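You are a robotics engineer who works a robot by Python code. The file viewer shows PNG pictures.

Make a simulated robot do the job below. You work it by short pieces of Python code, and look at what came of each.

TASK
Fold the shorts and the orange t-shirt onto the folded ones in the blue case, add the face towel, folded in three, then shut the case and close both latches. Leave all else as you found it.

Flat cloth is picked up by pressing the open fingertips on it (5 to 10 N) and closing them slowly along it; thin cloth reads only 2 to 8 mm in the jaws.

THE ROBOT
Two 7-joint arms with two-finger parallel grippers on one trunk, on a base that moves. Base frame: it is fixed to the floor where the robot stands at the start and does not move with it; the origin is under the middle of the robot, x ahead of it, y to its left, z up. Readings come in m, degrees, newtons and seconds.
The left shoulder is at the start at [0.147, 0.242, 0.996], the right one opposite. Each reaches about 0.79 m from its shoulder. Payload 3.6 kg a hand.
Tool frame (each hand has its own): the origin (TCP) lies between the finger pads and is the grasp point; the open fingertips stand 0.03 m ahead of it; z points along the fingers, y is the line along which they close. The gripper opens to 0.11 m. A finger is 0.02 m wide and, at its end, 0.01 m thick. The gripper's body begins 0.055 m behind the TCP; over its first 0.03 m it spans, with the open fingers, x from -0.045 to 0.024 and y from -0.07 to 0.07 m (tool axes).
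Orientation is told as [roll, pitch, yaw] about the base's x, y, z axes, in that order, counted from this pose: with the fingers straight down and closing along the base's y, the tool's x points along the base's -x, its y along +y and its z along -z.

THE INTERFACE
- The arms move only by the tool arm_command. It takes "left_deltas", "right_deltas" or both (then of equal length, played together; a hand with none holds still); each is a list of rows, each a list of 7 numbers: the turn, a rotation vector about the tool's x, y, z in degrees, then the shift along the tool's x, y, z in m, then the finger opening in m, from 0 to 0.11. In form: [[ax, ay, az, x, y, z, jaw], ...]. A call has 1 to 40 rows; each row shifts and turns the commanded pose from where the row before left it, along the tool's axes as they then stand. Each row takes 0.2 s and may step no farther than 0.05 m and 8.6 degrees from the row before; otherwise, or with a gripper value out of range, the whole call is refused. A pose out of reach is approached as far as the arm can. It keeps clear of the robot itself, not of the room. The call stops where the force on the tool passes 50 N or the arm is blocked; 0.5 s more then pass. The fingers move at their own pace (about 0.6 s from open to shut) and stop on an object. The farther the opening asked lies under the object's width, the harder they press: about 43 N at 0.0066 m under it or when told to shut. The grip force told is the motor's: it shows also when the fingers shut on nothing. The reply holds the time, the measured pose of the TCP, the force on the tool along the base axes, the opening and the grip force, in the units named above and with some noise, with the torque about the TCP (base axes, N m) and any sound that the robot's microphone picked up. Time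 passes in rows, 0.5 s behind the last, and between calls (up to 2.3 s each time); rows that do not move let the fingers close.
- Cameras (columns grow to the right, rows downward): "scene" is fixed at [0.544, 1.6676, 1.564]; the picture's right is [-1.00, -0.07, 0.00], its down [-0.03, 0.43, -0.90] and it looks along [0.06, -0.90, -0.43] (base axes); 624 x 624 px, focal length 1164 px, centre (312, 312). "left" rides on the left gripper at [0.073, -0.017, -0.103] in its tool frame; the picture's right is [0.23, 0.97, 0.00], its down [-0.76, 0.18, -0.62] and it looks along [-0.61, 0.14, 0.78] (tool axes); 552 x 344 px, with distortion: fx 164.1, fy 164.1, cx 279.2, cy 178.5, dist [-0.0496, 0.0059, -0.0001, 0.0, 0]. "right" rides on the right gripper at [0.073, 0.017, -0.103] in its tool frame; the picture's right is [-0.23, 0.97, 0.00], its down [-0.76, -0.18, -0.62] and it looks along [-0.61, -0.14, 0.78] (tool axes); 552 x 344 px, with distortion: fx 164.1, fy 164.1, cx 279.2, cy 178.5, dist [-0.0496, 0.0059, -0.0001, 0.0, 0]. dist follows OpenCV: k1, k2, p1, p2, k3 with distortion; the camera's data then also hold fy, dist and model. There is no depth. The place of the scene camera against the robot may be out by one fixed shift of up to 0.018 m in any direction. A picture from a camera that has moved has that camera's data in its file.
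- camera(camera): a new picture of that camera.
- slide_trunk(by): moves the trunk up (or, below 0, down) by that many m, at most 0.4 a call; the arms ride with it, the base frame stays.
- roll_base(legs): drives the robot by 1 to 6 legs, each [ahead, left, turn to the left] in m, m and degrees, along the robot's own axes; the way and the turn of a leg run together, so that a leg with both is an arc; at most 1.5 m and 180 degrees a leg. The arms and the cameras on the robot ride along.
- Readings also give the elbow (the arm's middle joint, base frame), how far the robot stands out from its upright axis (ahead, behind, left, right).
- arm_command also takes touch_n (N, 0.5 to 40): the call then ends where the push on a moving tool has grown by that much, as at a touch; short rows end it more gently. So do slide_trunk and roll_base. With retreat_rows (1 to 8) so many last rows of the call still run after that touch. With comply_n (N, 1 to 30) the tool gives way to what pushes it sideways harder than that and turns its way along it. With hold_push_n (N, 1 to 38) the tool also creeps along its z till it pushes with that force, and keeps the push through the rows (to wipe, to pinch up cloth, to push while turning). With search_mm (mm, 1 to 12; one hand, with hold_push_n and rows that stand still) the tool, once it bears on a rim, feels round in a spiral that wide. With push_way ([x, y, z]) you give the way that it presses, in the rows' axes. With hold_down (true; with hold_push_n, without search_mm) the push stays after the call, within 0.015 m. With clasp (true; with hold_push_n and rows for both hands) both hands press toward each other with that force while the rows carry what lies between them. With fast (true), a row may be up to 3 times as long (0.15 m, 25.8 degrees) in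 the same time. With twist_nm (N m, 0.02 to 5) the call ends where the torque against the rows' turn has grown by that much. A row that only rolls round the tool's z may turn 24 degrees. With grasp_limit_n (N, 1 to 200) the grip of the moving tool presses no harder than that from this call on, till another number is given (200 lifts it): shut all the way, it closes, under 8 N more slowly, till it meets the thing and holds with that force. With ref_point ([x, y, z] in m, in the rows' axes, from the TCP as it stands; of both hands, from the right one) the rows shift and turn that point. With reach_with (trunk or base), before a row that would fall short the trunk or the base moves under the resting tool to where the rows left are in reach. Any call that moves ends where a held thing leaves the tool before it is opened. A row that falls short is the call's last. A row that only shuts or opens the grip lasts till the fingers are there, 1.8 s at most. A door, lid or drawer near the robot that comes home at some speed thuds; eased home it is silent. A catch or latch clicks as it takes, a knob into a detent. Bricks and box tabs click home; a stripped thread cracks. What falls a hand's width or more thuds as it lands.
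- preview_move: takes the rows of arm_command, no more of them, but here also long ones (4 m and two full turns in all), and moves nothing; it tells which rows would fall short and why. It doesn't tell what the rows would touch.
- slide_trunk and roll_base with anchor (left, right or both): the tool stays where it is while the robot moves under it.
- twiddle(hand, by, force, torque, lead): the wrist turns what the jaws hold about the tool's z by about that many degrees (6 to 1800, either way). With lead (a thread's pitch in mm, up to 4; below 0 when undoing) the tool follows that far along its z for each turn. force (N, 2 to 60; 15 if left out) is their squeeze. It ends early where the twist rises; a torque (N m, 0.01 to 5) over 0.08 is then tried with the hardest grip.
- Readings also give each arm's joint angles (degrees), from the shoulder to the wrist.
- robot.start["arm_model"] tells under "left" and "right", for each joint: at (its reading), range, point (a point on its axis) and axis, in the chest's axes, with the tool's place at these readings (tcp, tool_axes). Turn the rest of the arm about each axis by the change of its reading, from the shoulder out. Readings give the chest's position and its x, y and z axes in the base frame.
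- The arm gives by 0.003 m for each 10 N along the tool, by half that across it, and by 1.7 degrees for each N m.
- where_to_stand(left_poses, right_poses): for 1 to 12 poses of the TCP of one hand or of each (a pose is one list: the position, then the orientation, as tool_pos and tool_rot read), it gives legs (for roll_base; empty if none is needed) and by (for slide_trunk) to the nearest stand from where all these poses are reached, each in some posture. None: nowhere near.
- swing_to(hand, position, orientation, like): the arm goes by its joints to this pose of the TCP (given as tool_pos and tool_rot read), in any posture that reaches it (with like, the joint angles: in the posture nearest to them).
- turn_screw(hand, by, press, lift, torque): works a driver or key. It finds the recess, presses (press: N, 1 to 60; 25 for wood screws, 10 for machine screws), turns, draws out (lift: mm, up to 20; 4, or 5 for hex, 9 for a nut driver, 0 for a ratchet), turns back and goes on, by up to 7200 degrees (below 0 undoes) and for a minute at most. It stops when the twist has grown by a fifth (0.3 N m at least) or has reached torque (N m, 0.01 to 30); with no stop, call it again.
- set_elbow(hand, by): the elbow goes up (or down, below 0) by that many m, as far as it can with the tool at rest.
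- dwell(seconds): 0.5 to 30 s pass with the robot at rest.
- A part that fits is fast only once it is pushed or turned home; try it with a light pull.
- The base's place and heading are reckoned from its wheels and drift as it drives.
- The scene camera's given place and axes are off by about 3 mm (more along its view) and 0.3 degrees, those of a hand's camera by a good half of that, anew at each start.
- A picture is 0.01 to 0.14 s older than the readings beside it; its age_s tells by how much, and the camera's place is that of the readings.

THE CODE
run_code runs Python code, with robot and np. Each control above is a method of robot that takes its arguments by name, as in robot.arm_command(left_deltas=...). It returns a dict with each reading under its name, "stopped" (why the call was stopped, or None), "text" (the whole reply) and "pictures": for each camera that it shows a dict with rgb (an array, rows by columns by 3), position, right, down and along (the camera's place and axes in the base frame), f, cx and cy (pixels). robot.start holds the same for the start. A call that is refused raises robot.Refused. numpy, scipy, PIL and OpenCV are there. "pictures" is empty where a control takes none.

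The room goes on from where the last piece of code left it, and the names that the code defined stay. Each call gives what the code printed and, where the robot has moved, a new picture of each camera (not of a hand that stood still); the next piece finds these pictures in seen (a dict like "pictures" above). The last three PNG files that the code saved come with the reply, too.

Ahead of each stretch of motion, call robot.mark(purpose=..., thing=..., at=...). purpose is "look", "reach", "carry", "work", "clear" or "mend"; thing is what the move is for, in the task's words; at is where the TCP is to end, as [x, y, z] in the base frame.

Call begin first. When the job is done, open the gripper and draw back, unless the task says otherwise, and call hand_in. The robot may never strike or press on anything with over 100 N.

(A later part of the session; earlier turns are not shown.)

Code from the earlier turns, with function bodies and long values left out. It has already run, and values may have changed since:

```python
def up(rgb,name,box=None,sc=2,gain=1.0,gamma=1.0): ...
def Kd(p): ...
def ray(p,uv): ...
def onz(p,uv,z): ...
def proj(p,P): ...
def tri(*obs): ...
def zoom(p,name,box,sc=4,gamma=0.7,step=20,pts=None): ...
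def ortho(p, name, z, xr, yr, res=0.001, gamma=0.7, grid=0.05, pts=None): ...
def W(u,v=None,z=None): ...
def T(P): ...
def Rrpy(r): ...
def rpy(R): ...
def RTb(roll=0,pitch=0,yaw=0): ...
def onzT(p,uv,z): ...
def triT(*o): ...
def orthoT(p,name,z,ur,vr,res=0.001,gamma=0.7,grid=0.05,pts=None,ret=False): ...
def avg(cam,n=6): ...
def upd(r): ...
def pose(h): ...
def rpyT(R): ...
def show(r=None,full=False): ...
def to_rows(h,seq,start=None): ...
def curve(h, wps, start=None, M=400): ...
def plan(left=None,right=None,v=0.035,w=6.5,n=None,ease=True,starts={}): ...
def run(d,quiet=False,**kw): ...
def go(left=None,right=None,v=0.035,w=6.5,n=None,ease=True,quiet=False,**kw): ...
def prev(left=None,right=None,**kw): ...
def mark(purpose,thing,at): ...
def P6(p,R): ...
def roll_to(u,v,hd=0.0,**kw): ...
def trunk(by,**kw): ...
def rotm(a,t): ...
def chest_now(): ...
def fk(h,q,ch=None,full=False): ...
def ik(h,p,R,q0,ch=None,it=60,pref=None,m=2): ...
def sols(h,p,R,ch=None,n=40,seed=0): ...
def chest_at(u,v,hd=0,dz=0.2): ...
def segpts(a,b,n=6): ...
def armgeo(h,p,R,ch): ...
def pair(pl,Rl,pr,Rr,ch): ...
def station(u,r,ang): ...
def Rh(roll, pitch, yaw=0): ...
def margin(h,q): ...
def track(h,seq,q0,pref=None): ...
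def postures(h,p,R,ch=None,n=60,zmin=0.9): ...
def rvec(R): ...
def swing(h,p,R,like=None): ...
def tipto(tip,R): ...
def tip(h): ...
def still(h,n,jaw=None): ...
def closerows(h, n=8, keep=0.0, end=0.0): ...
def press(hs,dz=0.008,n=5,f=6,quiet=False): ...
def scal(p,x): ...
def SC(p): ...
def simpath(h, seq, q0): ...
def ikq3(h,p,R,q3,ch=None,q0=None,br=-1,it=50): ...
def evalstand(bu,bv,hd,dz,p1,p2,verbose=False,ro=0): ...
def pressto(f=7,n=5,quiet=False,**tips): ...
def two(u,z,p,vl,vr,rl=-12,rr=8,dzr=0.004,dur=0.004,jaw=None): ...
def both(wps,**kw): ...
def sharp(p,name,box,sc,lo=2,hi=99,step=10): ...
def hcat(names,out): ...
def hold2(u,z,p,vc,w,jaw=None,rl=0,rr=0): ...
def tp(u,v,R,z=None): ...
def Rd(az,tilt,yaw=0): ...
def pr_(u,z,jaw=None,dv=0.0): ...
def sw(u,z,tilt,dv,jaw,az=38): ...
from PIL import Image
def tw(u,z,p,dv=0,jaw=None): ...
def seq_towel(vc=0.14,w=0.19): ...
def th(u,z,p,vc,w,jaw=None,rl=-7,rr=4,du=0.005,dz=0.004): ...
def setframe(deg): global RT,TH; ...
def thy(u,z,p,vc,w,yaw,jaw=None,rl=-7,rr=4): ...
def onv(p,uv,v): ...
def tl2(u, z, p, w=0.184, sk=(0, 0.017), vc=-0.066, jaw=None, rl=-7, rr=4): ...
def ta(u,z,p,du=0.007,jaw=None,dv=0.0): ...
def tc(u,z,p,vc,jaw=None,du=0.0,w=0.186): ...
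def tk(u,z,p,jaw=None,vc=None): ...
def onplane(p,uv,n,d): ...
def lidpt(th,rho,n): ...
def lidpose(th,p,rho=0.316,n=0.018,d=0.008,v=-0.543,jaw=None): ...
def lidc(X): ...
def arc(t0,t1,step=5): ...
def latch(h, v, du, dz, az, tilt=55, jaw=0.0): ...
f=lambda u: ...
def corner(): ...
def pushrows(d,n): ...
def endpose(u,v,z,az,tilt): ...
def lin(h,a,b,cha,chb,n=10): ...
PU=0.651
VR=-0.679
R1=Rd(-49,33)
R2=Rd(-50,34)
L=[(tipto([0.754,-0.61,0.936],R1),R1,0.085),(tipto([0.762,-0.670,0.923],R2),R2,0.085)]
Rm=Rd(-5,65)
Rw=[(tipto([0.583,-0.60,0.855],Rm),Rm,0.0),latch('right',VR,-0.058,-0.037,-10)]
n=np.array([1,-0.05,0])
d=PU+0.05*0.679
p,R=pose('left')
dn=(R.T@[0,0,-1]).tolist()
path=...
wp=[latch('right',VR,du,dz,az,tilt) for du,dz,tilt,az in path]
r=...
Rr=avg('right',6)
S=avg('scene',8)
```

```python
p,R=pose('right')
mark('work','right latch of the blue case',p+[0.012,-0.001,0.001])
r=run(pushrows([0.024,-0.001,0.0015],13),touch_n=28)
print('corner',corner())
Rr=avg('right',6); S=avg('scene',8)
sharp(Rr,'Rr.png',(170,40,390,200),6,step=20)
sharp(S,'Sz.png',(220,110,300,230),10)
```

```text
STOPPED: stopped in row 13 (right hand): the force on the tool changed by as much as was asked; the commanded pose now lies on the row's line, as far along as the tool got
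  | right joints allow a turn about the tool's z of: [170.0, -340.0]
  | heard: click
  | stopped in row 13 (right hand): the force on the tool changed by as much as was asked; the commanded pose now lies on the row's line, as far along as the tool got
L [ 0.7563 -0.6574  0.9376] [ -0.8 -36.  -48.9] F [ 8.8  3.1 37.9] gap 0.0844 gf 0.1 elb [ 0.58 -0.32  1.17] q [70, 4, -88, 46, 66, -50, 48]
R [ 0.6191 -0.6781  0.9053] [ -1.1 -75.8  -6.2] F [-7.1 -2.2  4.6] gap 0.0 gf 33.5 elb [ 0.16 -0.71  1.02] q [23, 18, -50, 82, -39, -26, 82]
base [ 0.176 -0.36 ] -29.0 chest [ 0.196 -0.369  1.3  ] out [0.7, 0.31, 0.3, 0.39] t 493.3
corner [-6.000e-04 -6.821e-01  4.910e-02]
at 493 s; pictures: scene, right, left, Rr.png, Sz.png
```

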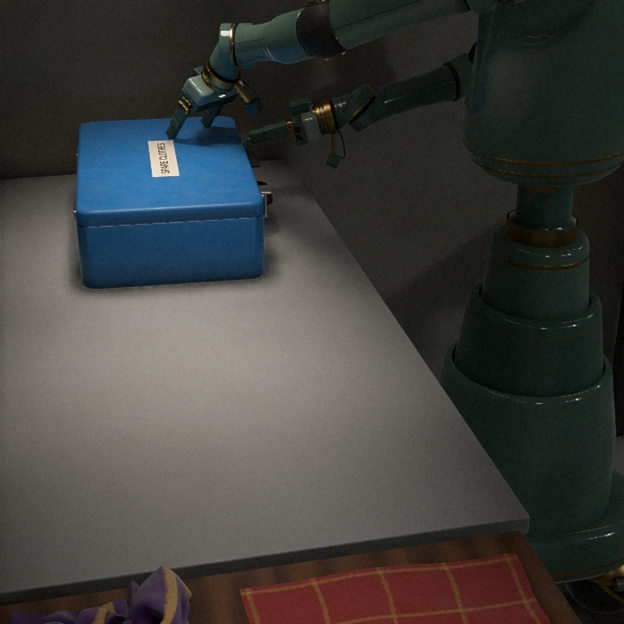

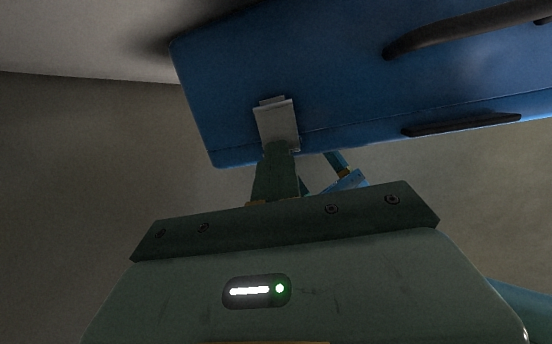

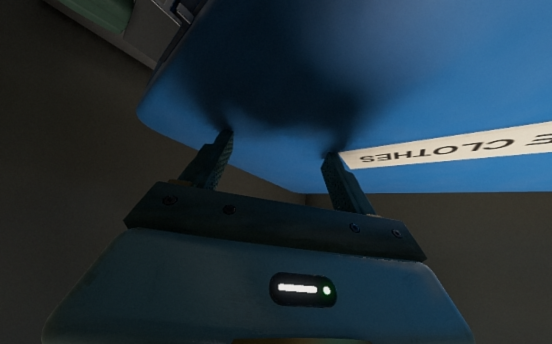

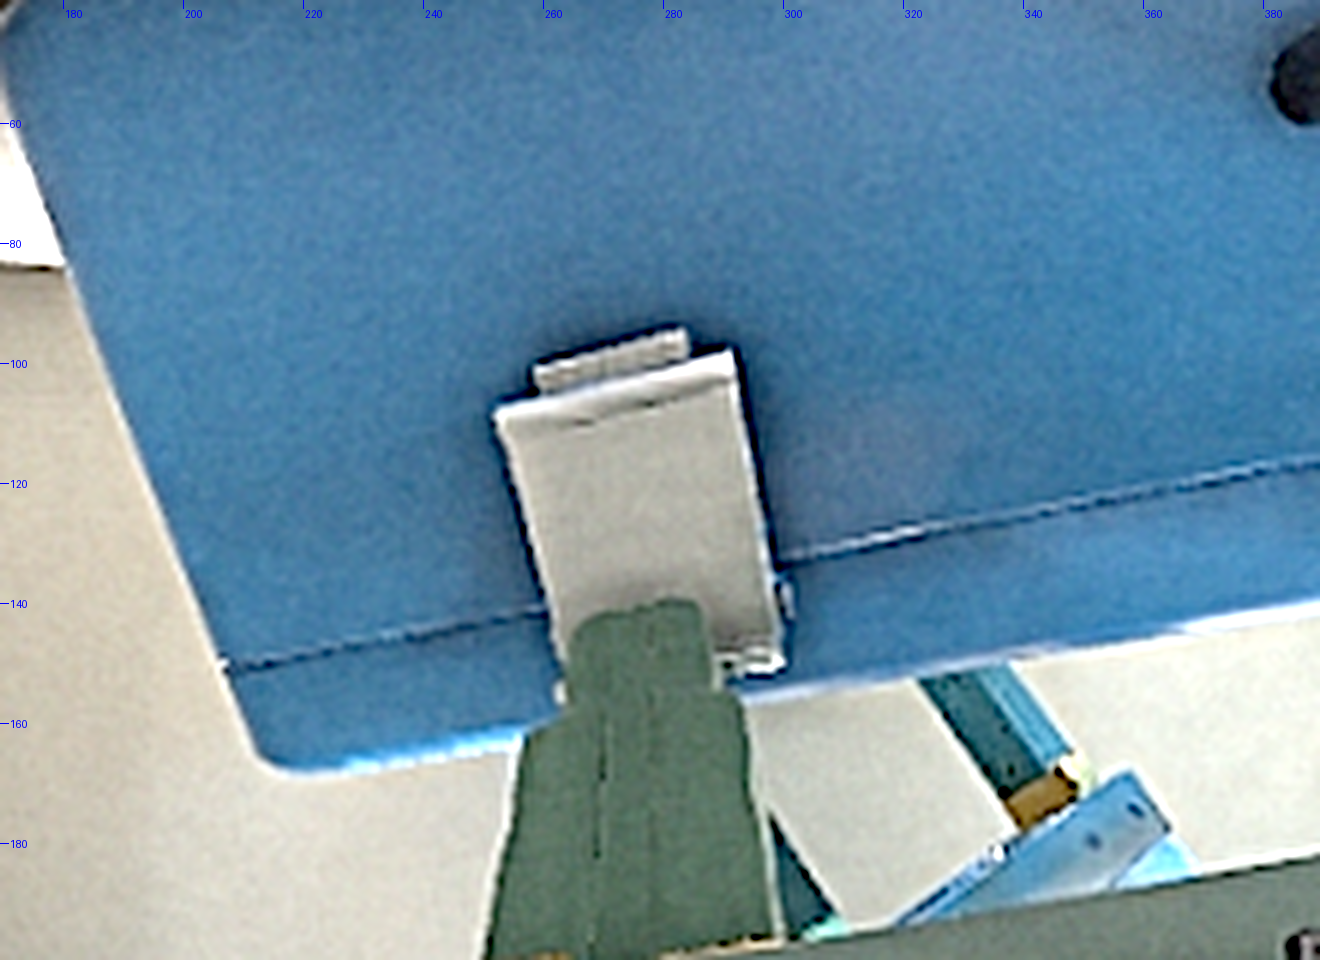

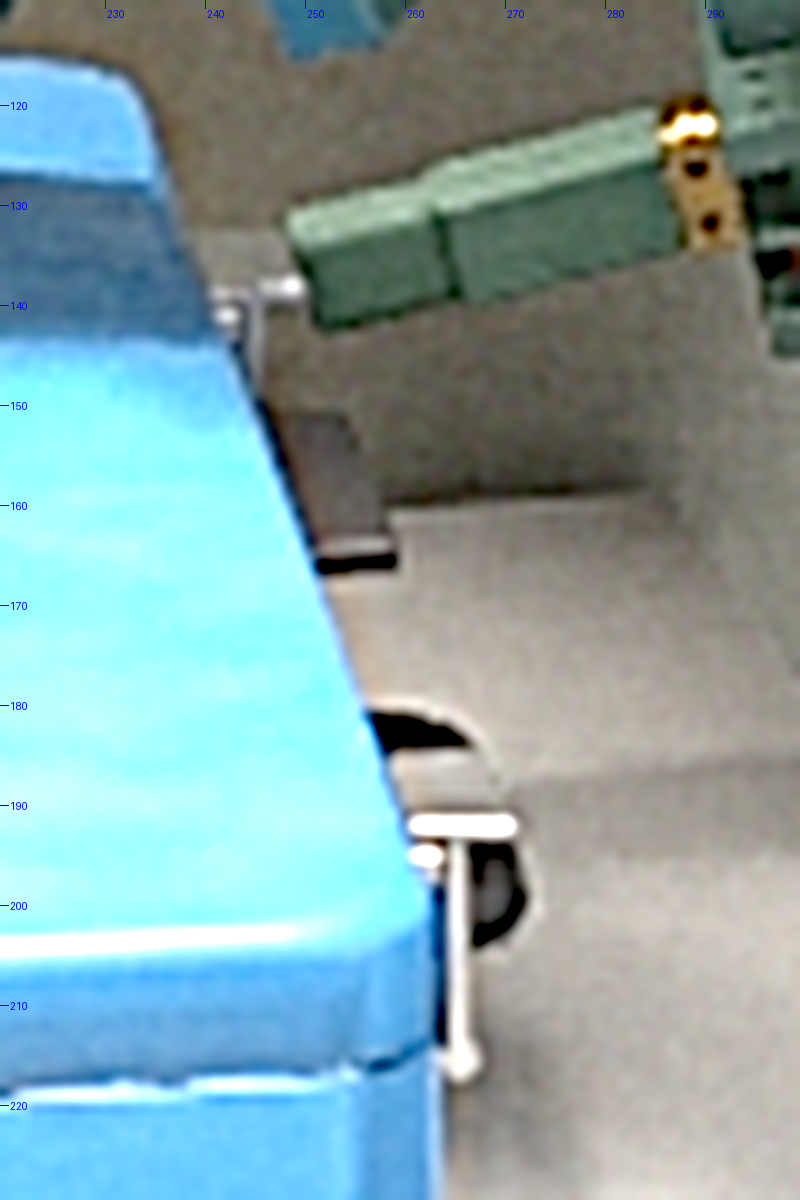

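```python
pl,Rl=pose('left'); pr,Rr_=pose('right')
L=[(pl+[0,0,0.055],Rl,0.085),(np.array([0.62,-0.44,1.09]),Rd(-45,32),0.11)]
Rw=[(pr+[-0.045,0.003,0.002],Rr_,0.0),(np.array([0.50,-0.60,0.95]),Rd(-10,72),0.11)]
mark('clear','blue case',Rw[-1][0])
r=both(list(zip(L,Rw)),v=0.03,w=5)
Rr=avg('right',6); S=avg('scene',8); Ll=avg('left',6)
sharp(Rr,'Rr.png',(120,0,552,230),4,step=20)
sharp(S,'Sz.png',(220,110,300,230),10)
Image.fromarray(np.clip(S['rgb'],0,255).astype(np.uint8)).resize((1248,1248),Image.LANCZOS).save('S.png')
```

```text
13 rows: every row is in reach
  | left joints allow a turn about the tool's z of: [270.0, -70.0]
  | right joints allow a turn about the tool's z of: [110.0, -340.0]
L [ 0.6195 -0.4437  1.0802] [  1.  -30.1 -46.4] F [-0.3  0.4 -0.1] gap 0.1099 gf 0.1 elb [ 0.64 -0.1   1.26] q [83, 47, -90, 131, 79, -94, 98]
R [ 0.5016 -0.5993  0.9505] [  0.5 -71.9 -10.4] F [-1.3 -0.1  1.8] gap 0.1097 gf 0.1 elb [ 0.06 -0.7   1.  ] q [4, 24, -53, 116, -27, -52, 73]
base [ 0.176 -0.361] -29.1 chest [ 0.199 -0.371  1.299] out [0.47, 0.31, 0.51, 0.42] t 497.1
at 497 s; pictures: scene, right, left, Rr.png, Sz.png, S.png
```

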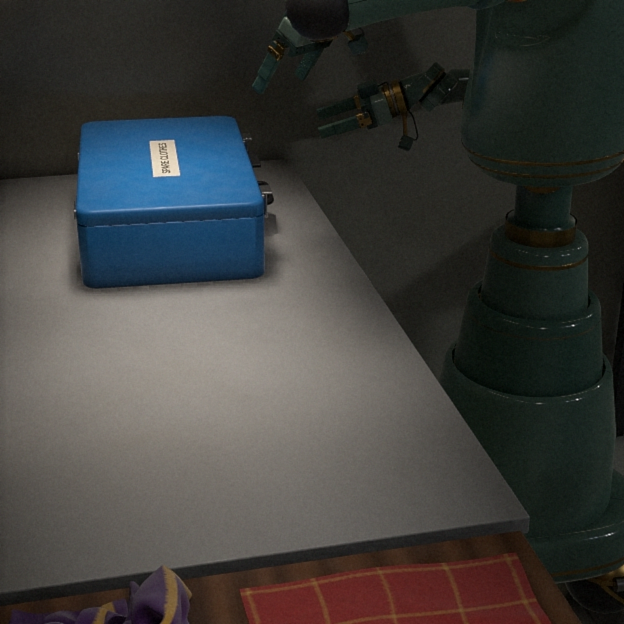

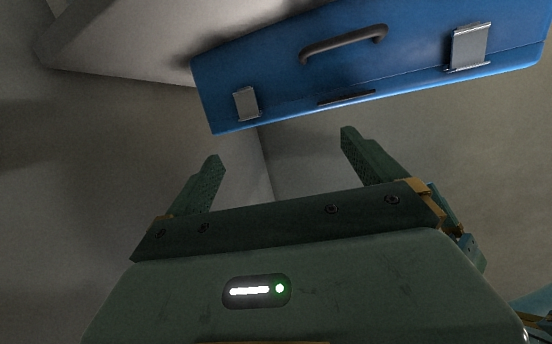

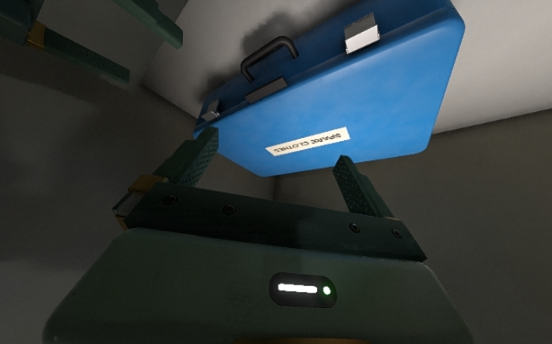

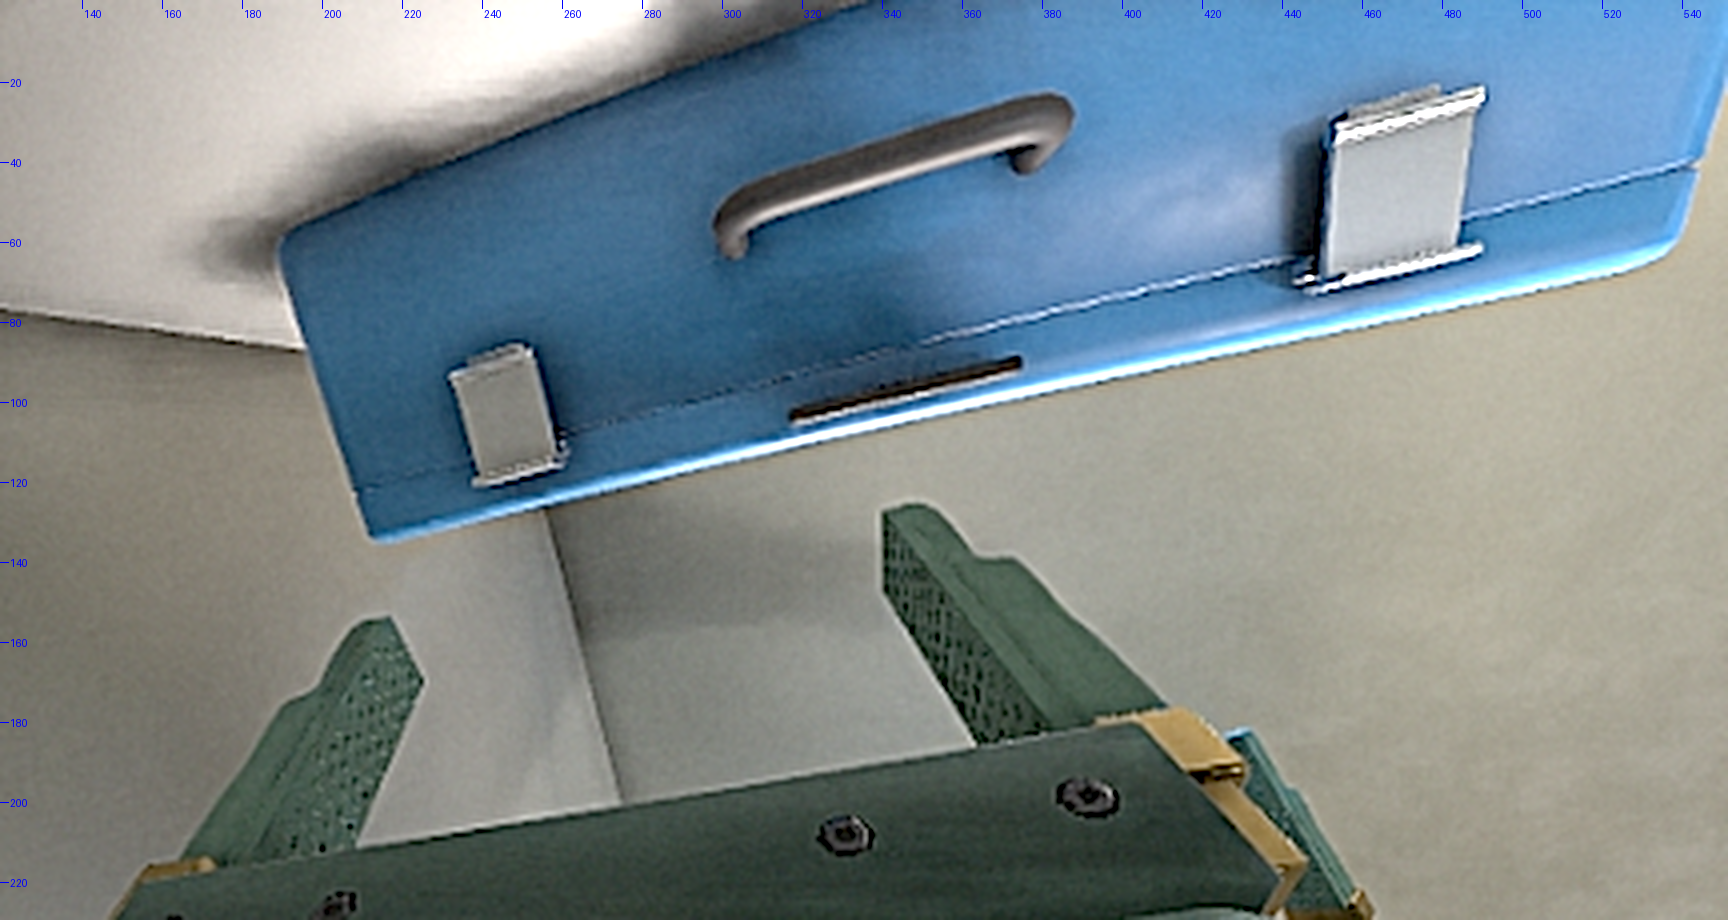

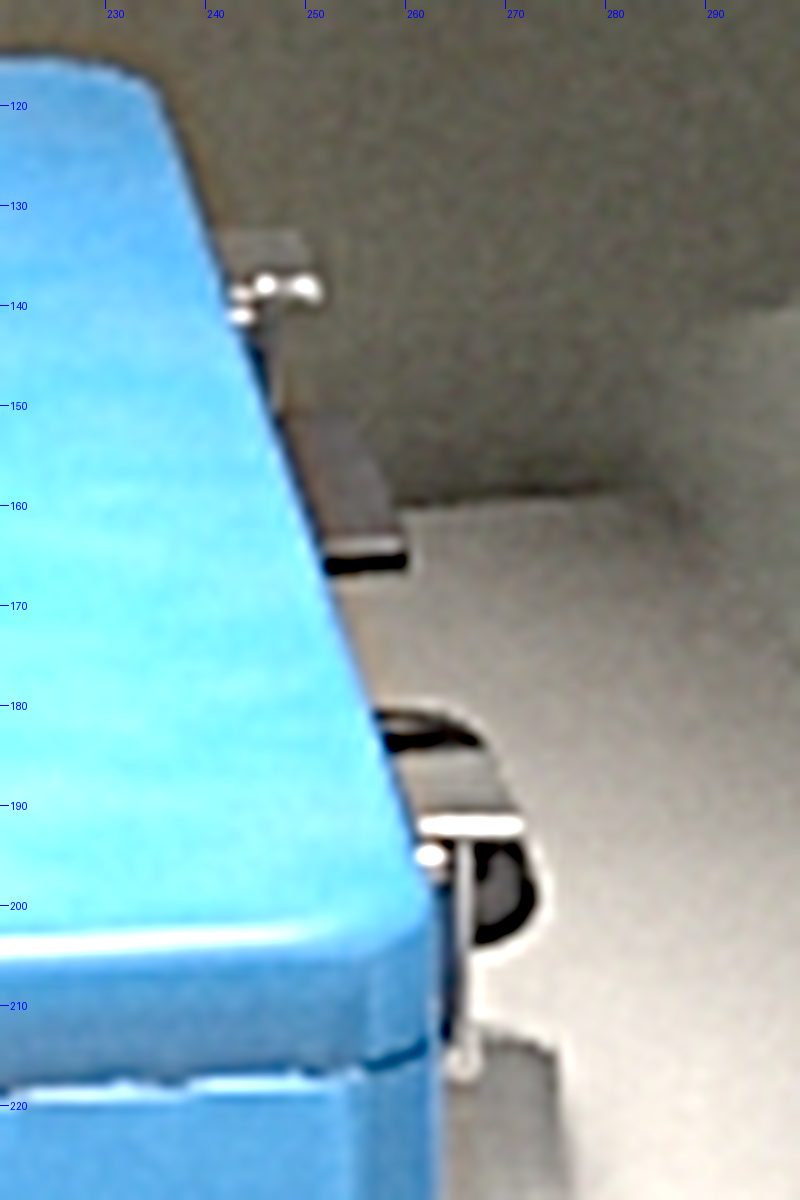

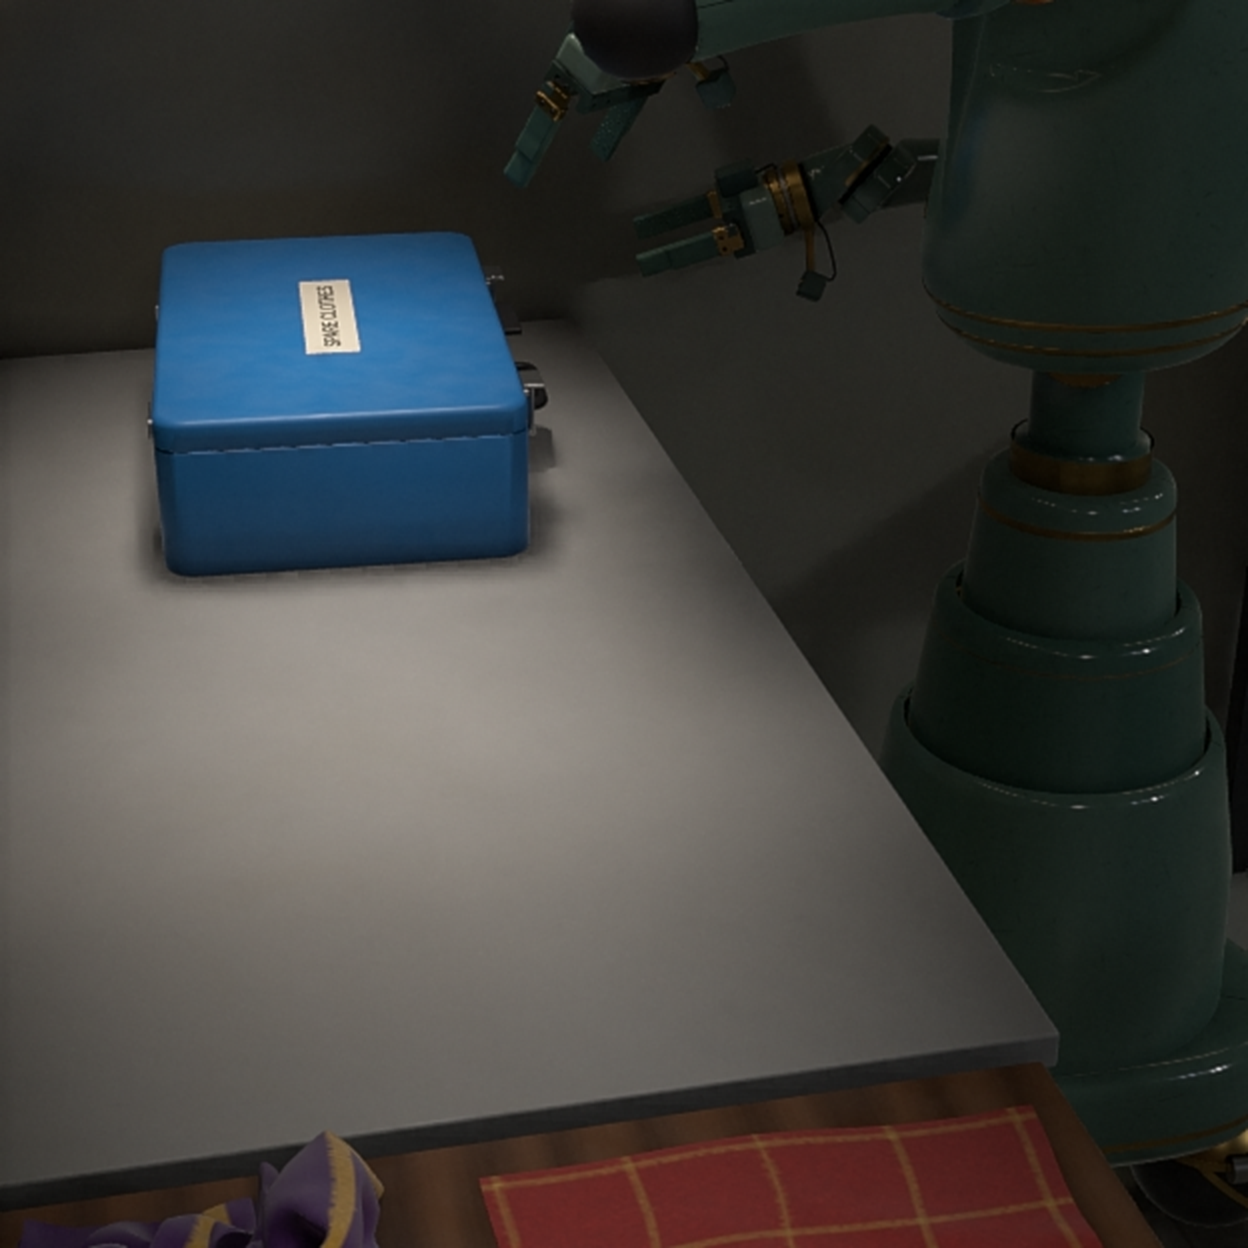

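```python
S0=robot.start['pictures']['scene']
a=np.asarray(S0['rgb'],float); b=np.clip(S['rgb'],0,255)
Image.fromarray(np.hstack([a,b]).astype(np.uint8)).resize((1872,936),Image.LANCZOS).save('cmp.png')
sharp(S0,'c0.png',(60,180,300,310),6,step=20); sharp(S,'c1.png',(60,180,300,310),6,step=20)
```

```text
at 497 s; pictures: cmp.png, c0.png, c1.png
```

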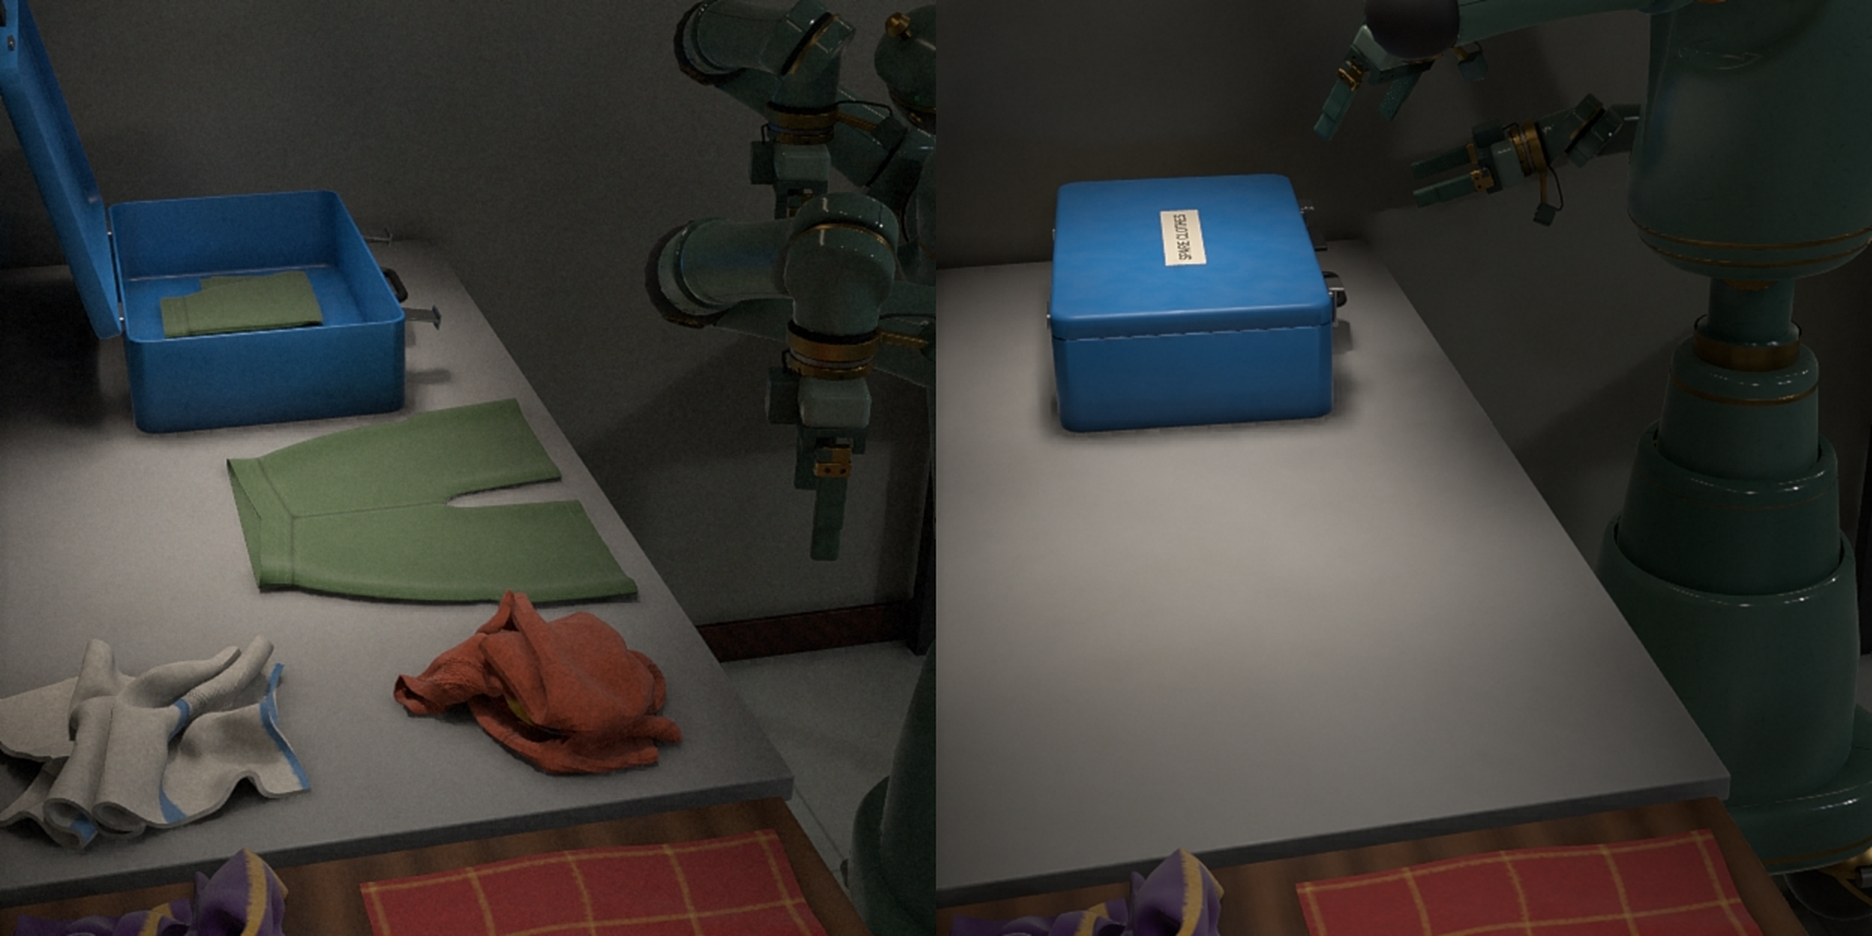

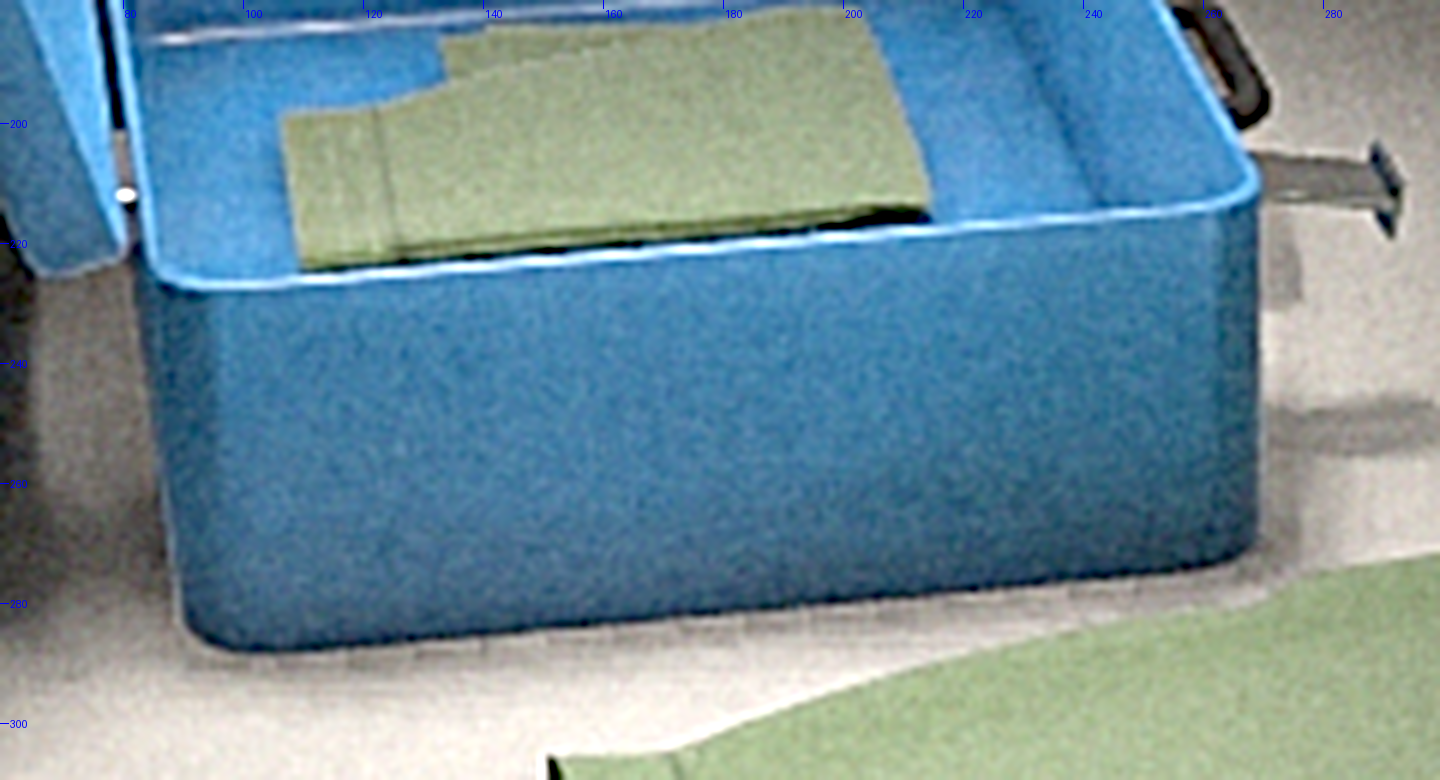

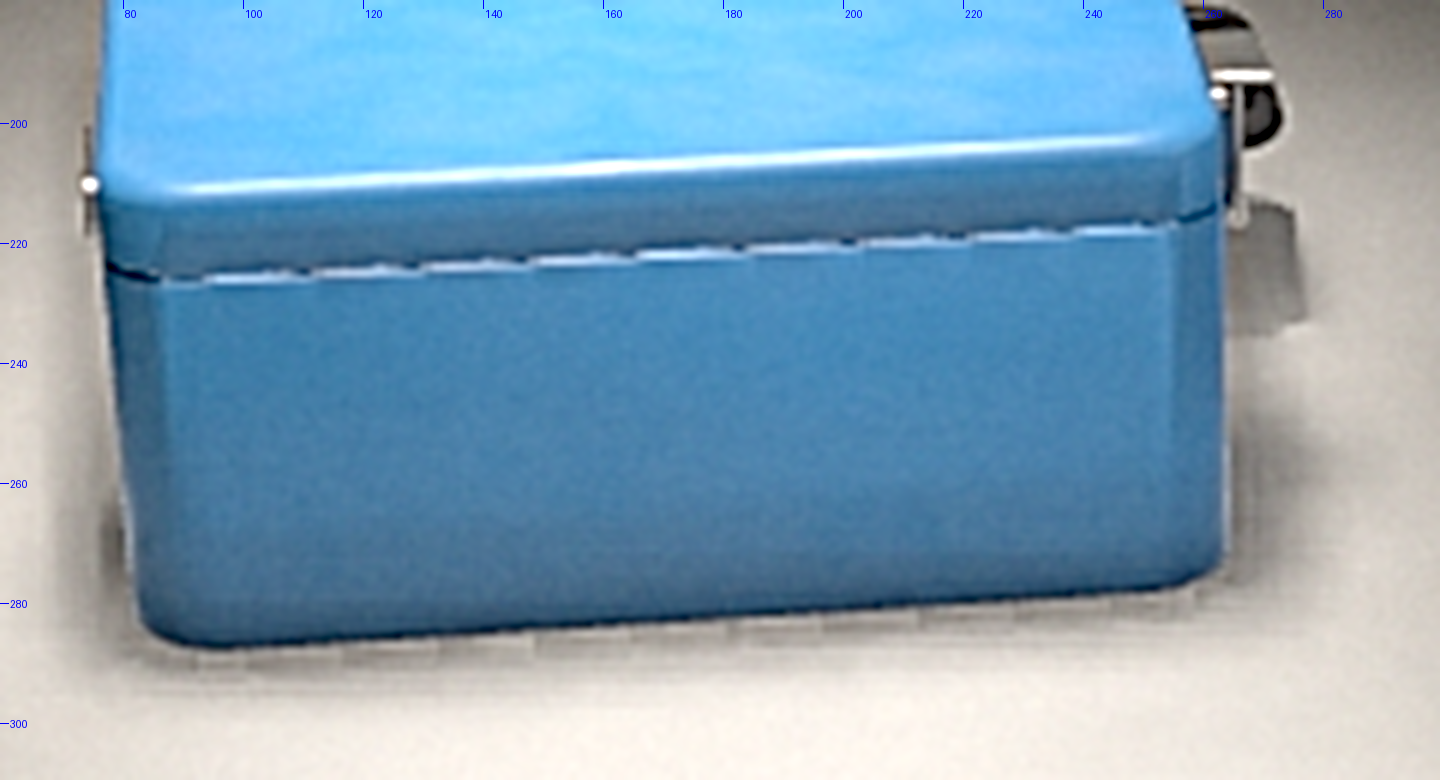

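Request:
hand_in()

```text
Handed in.
```

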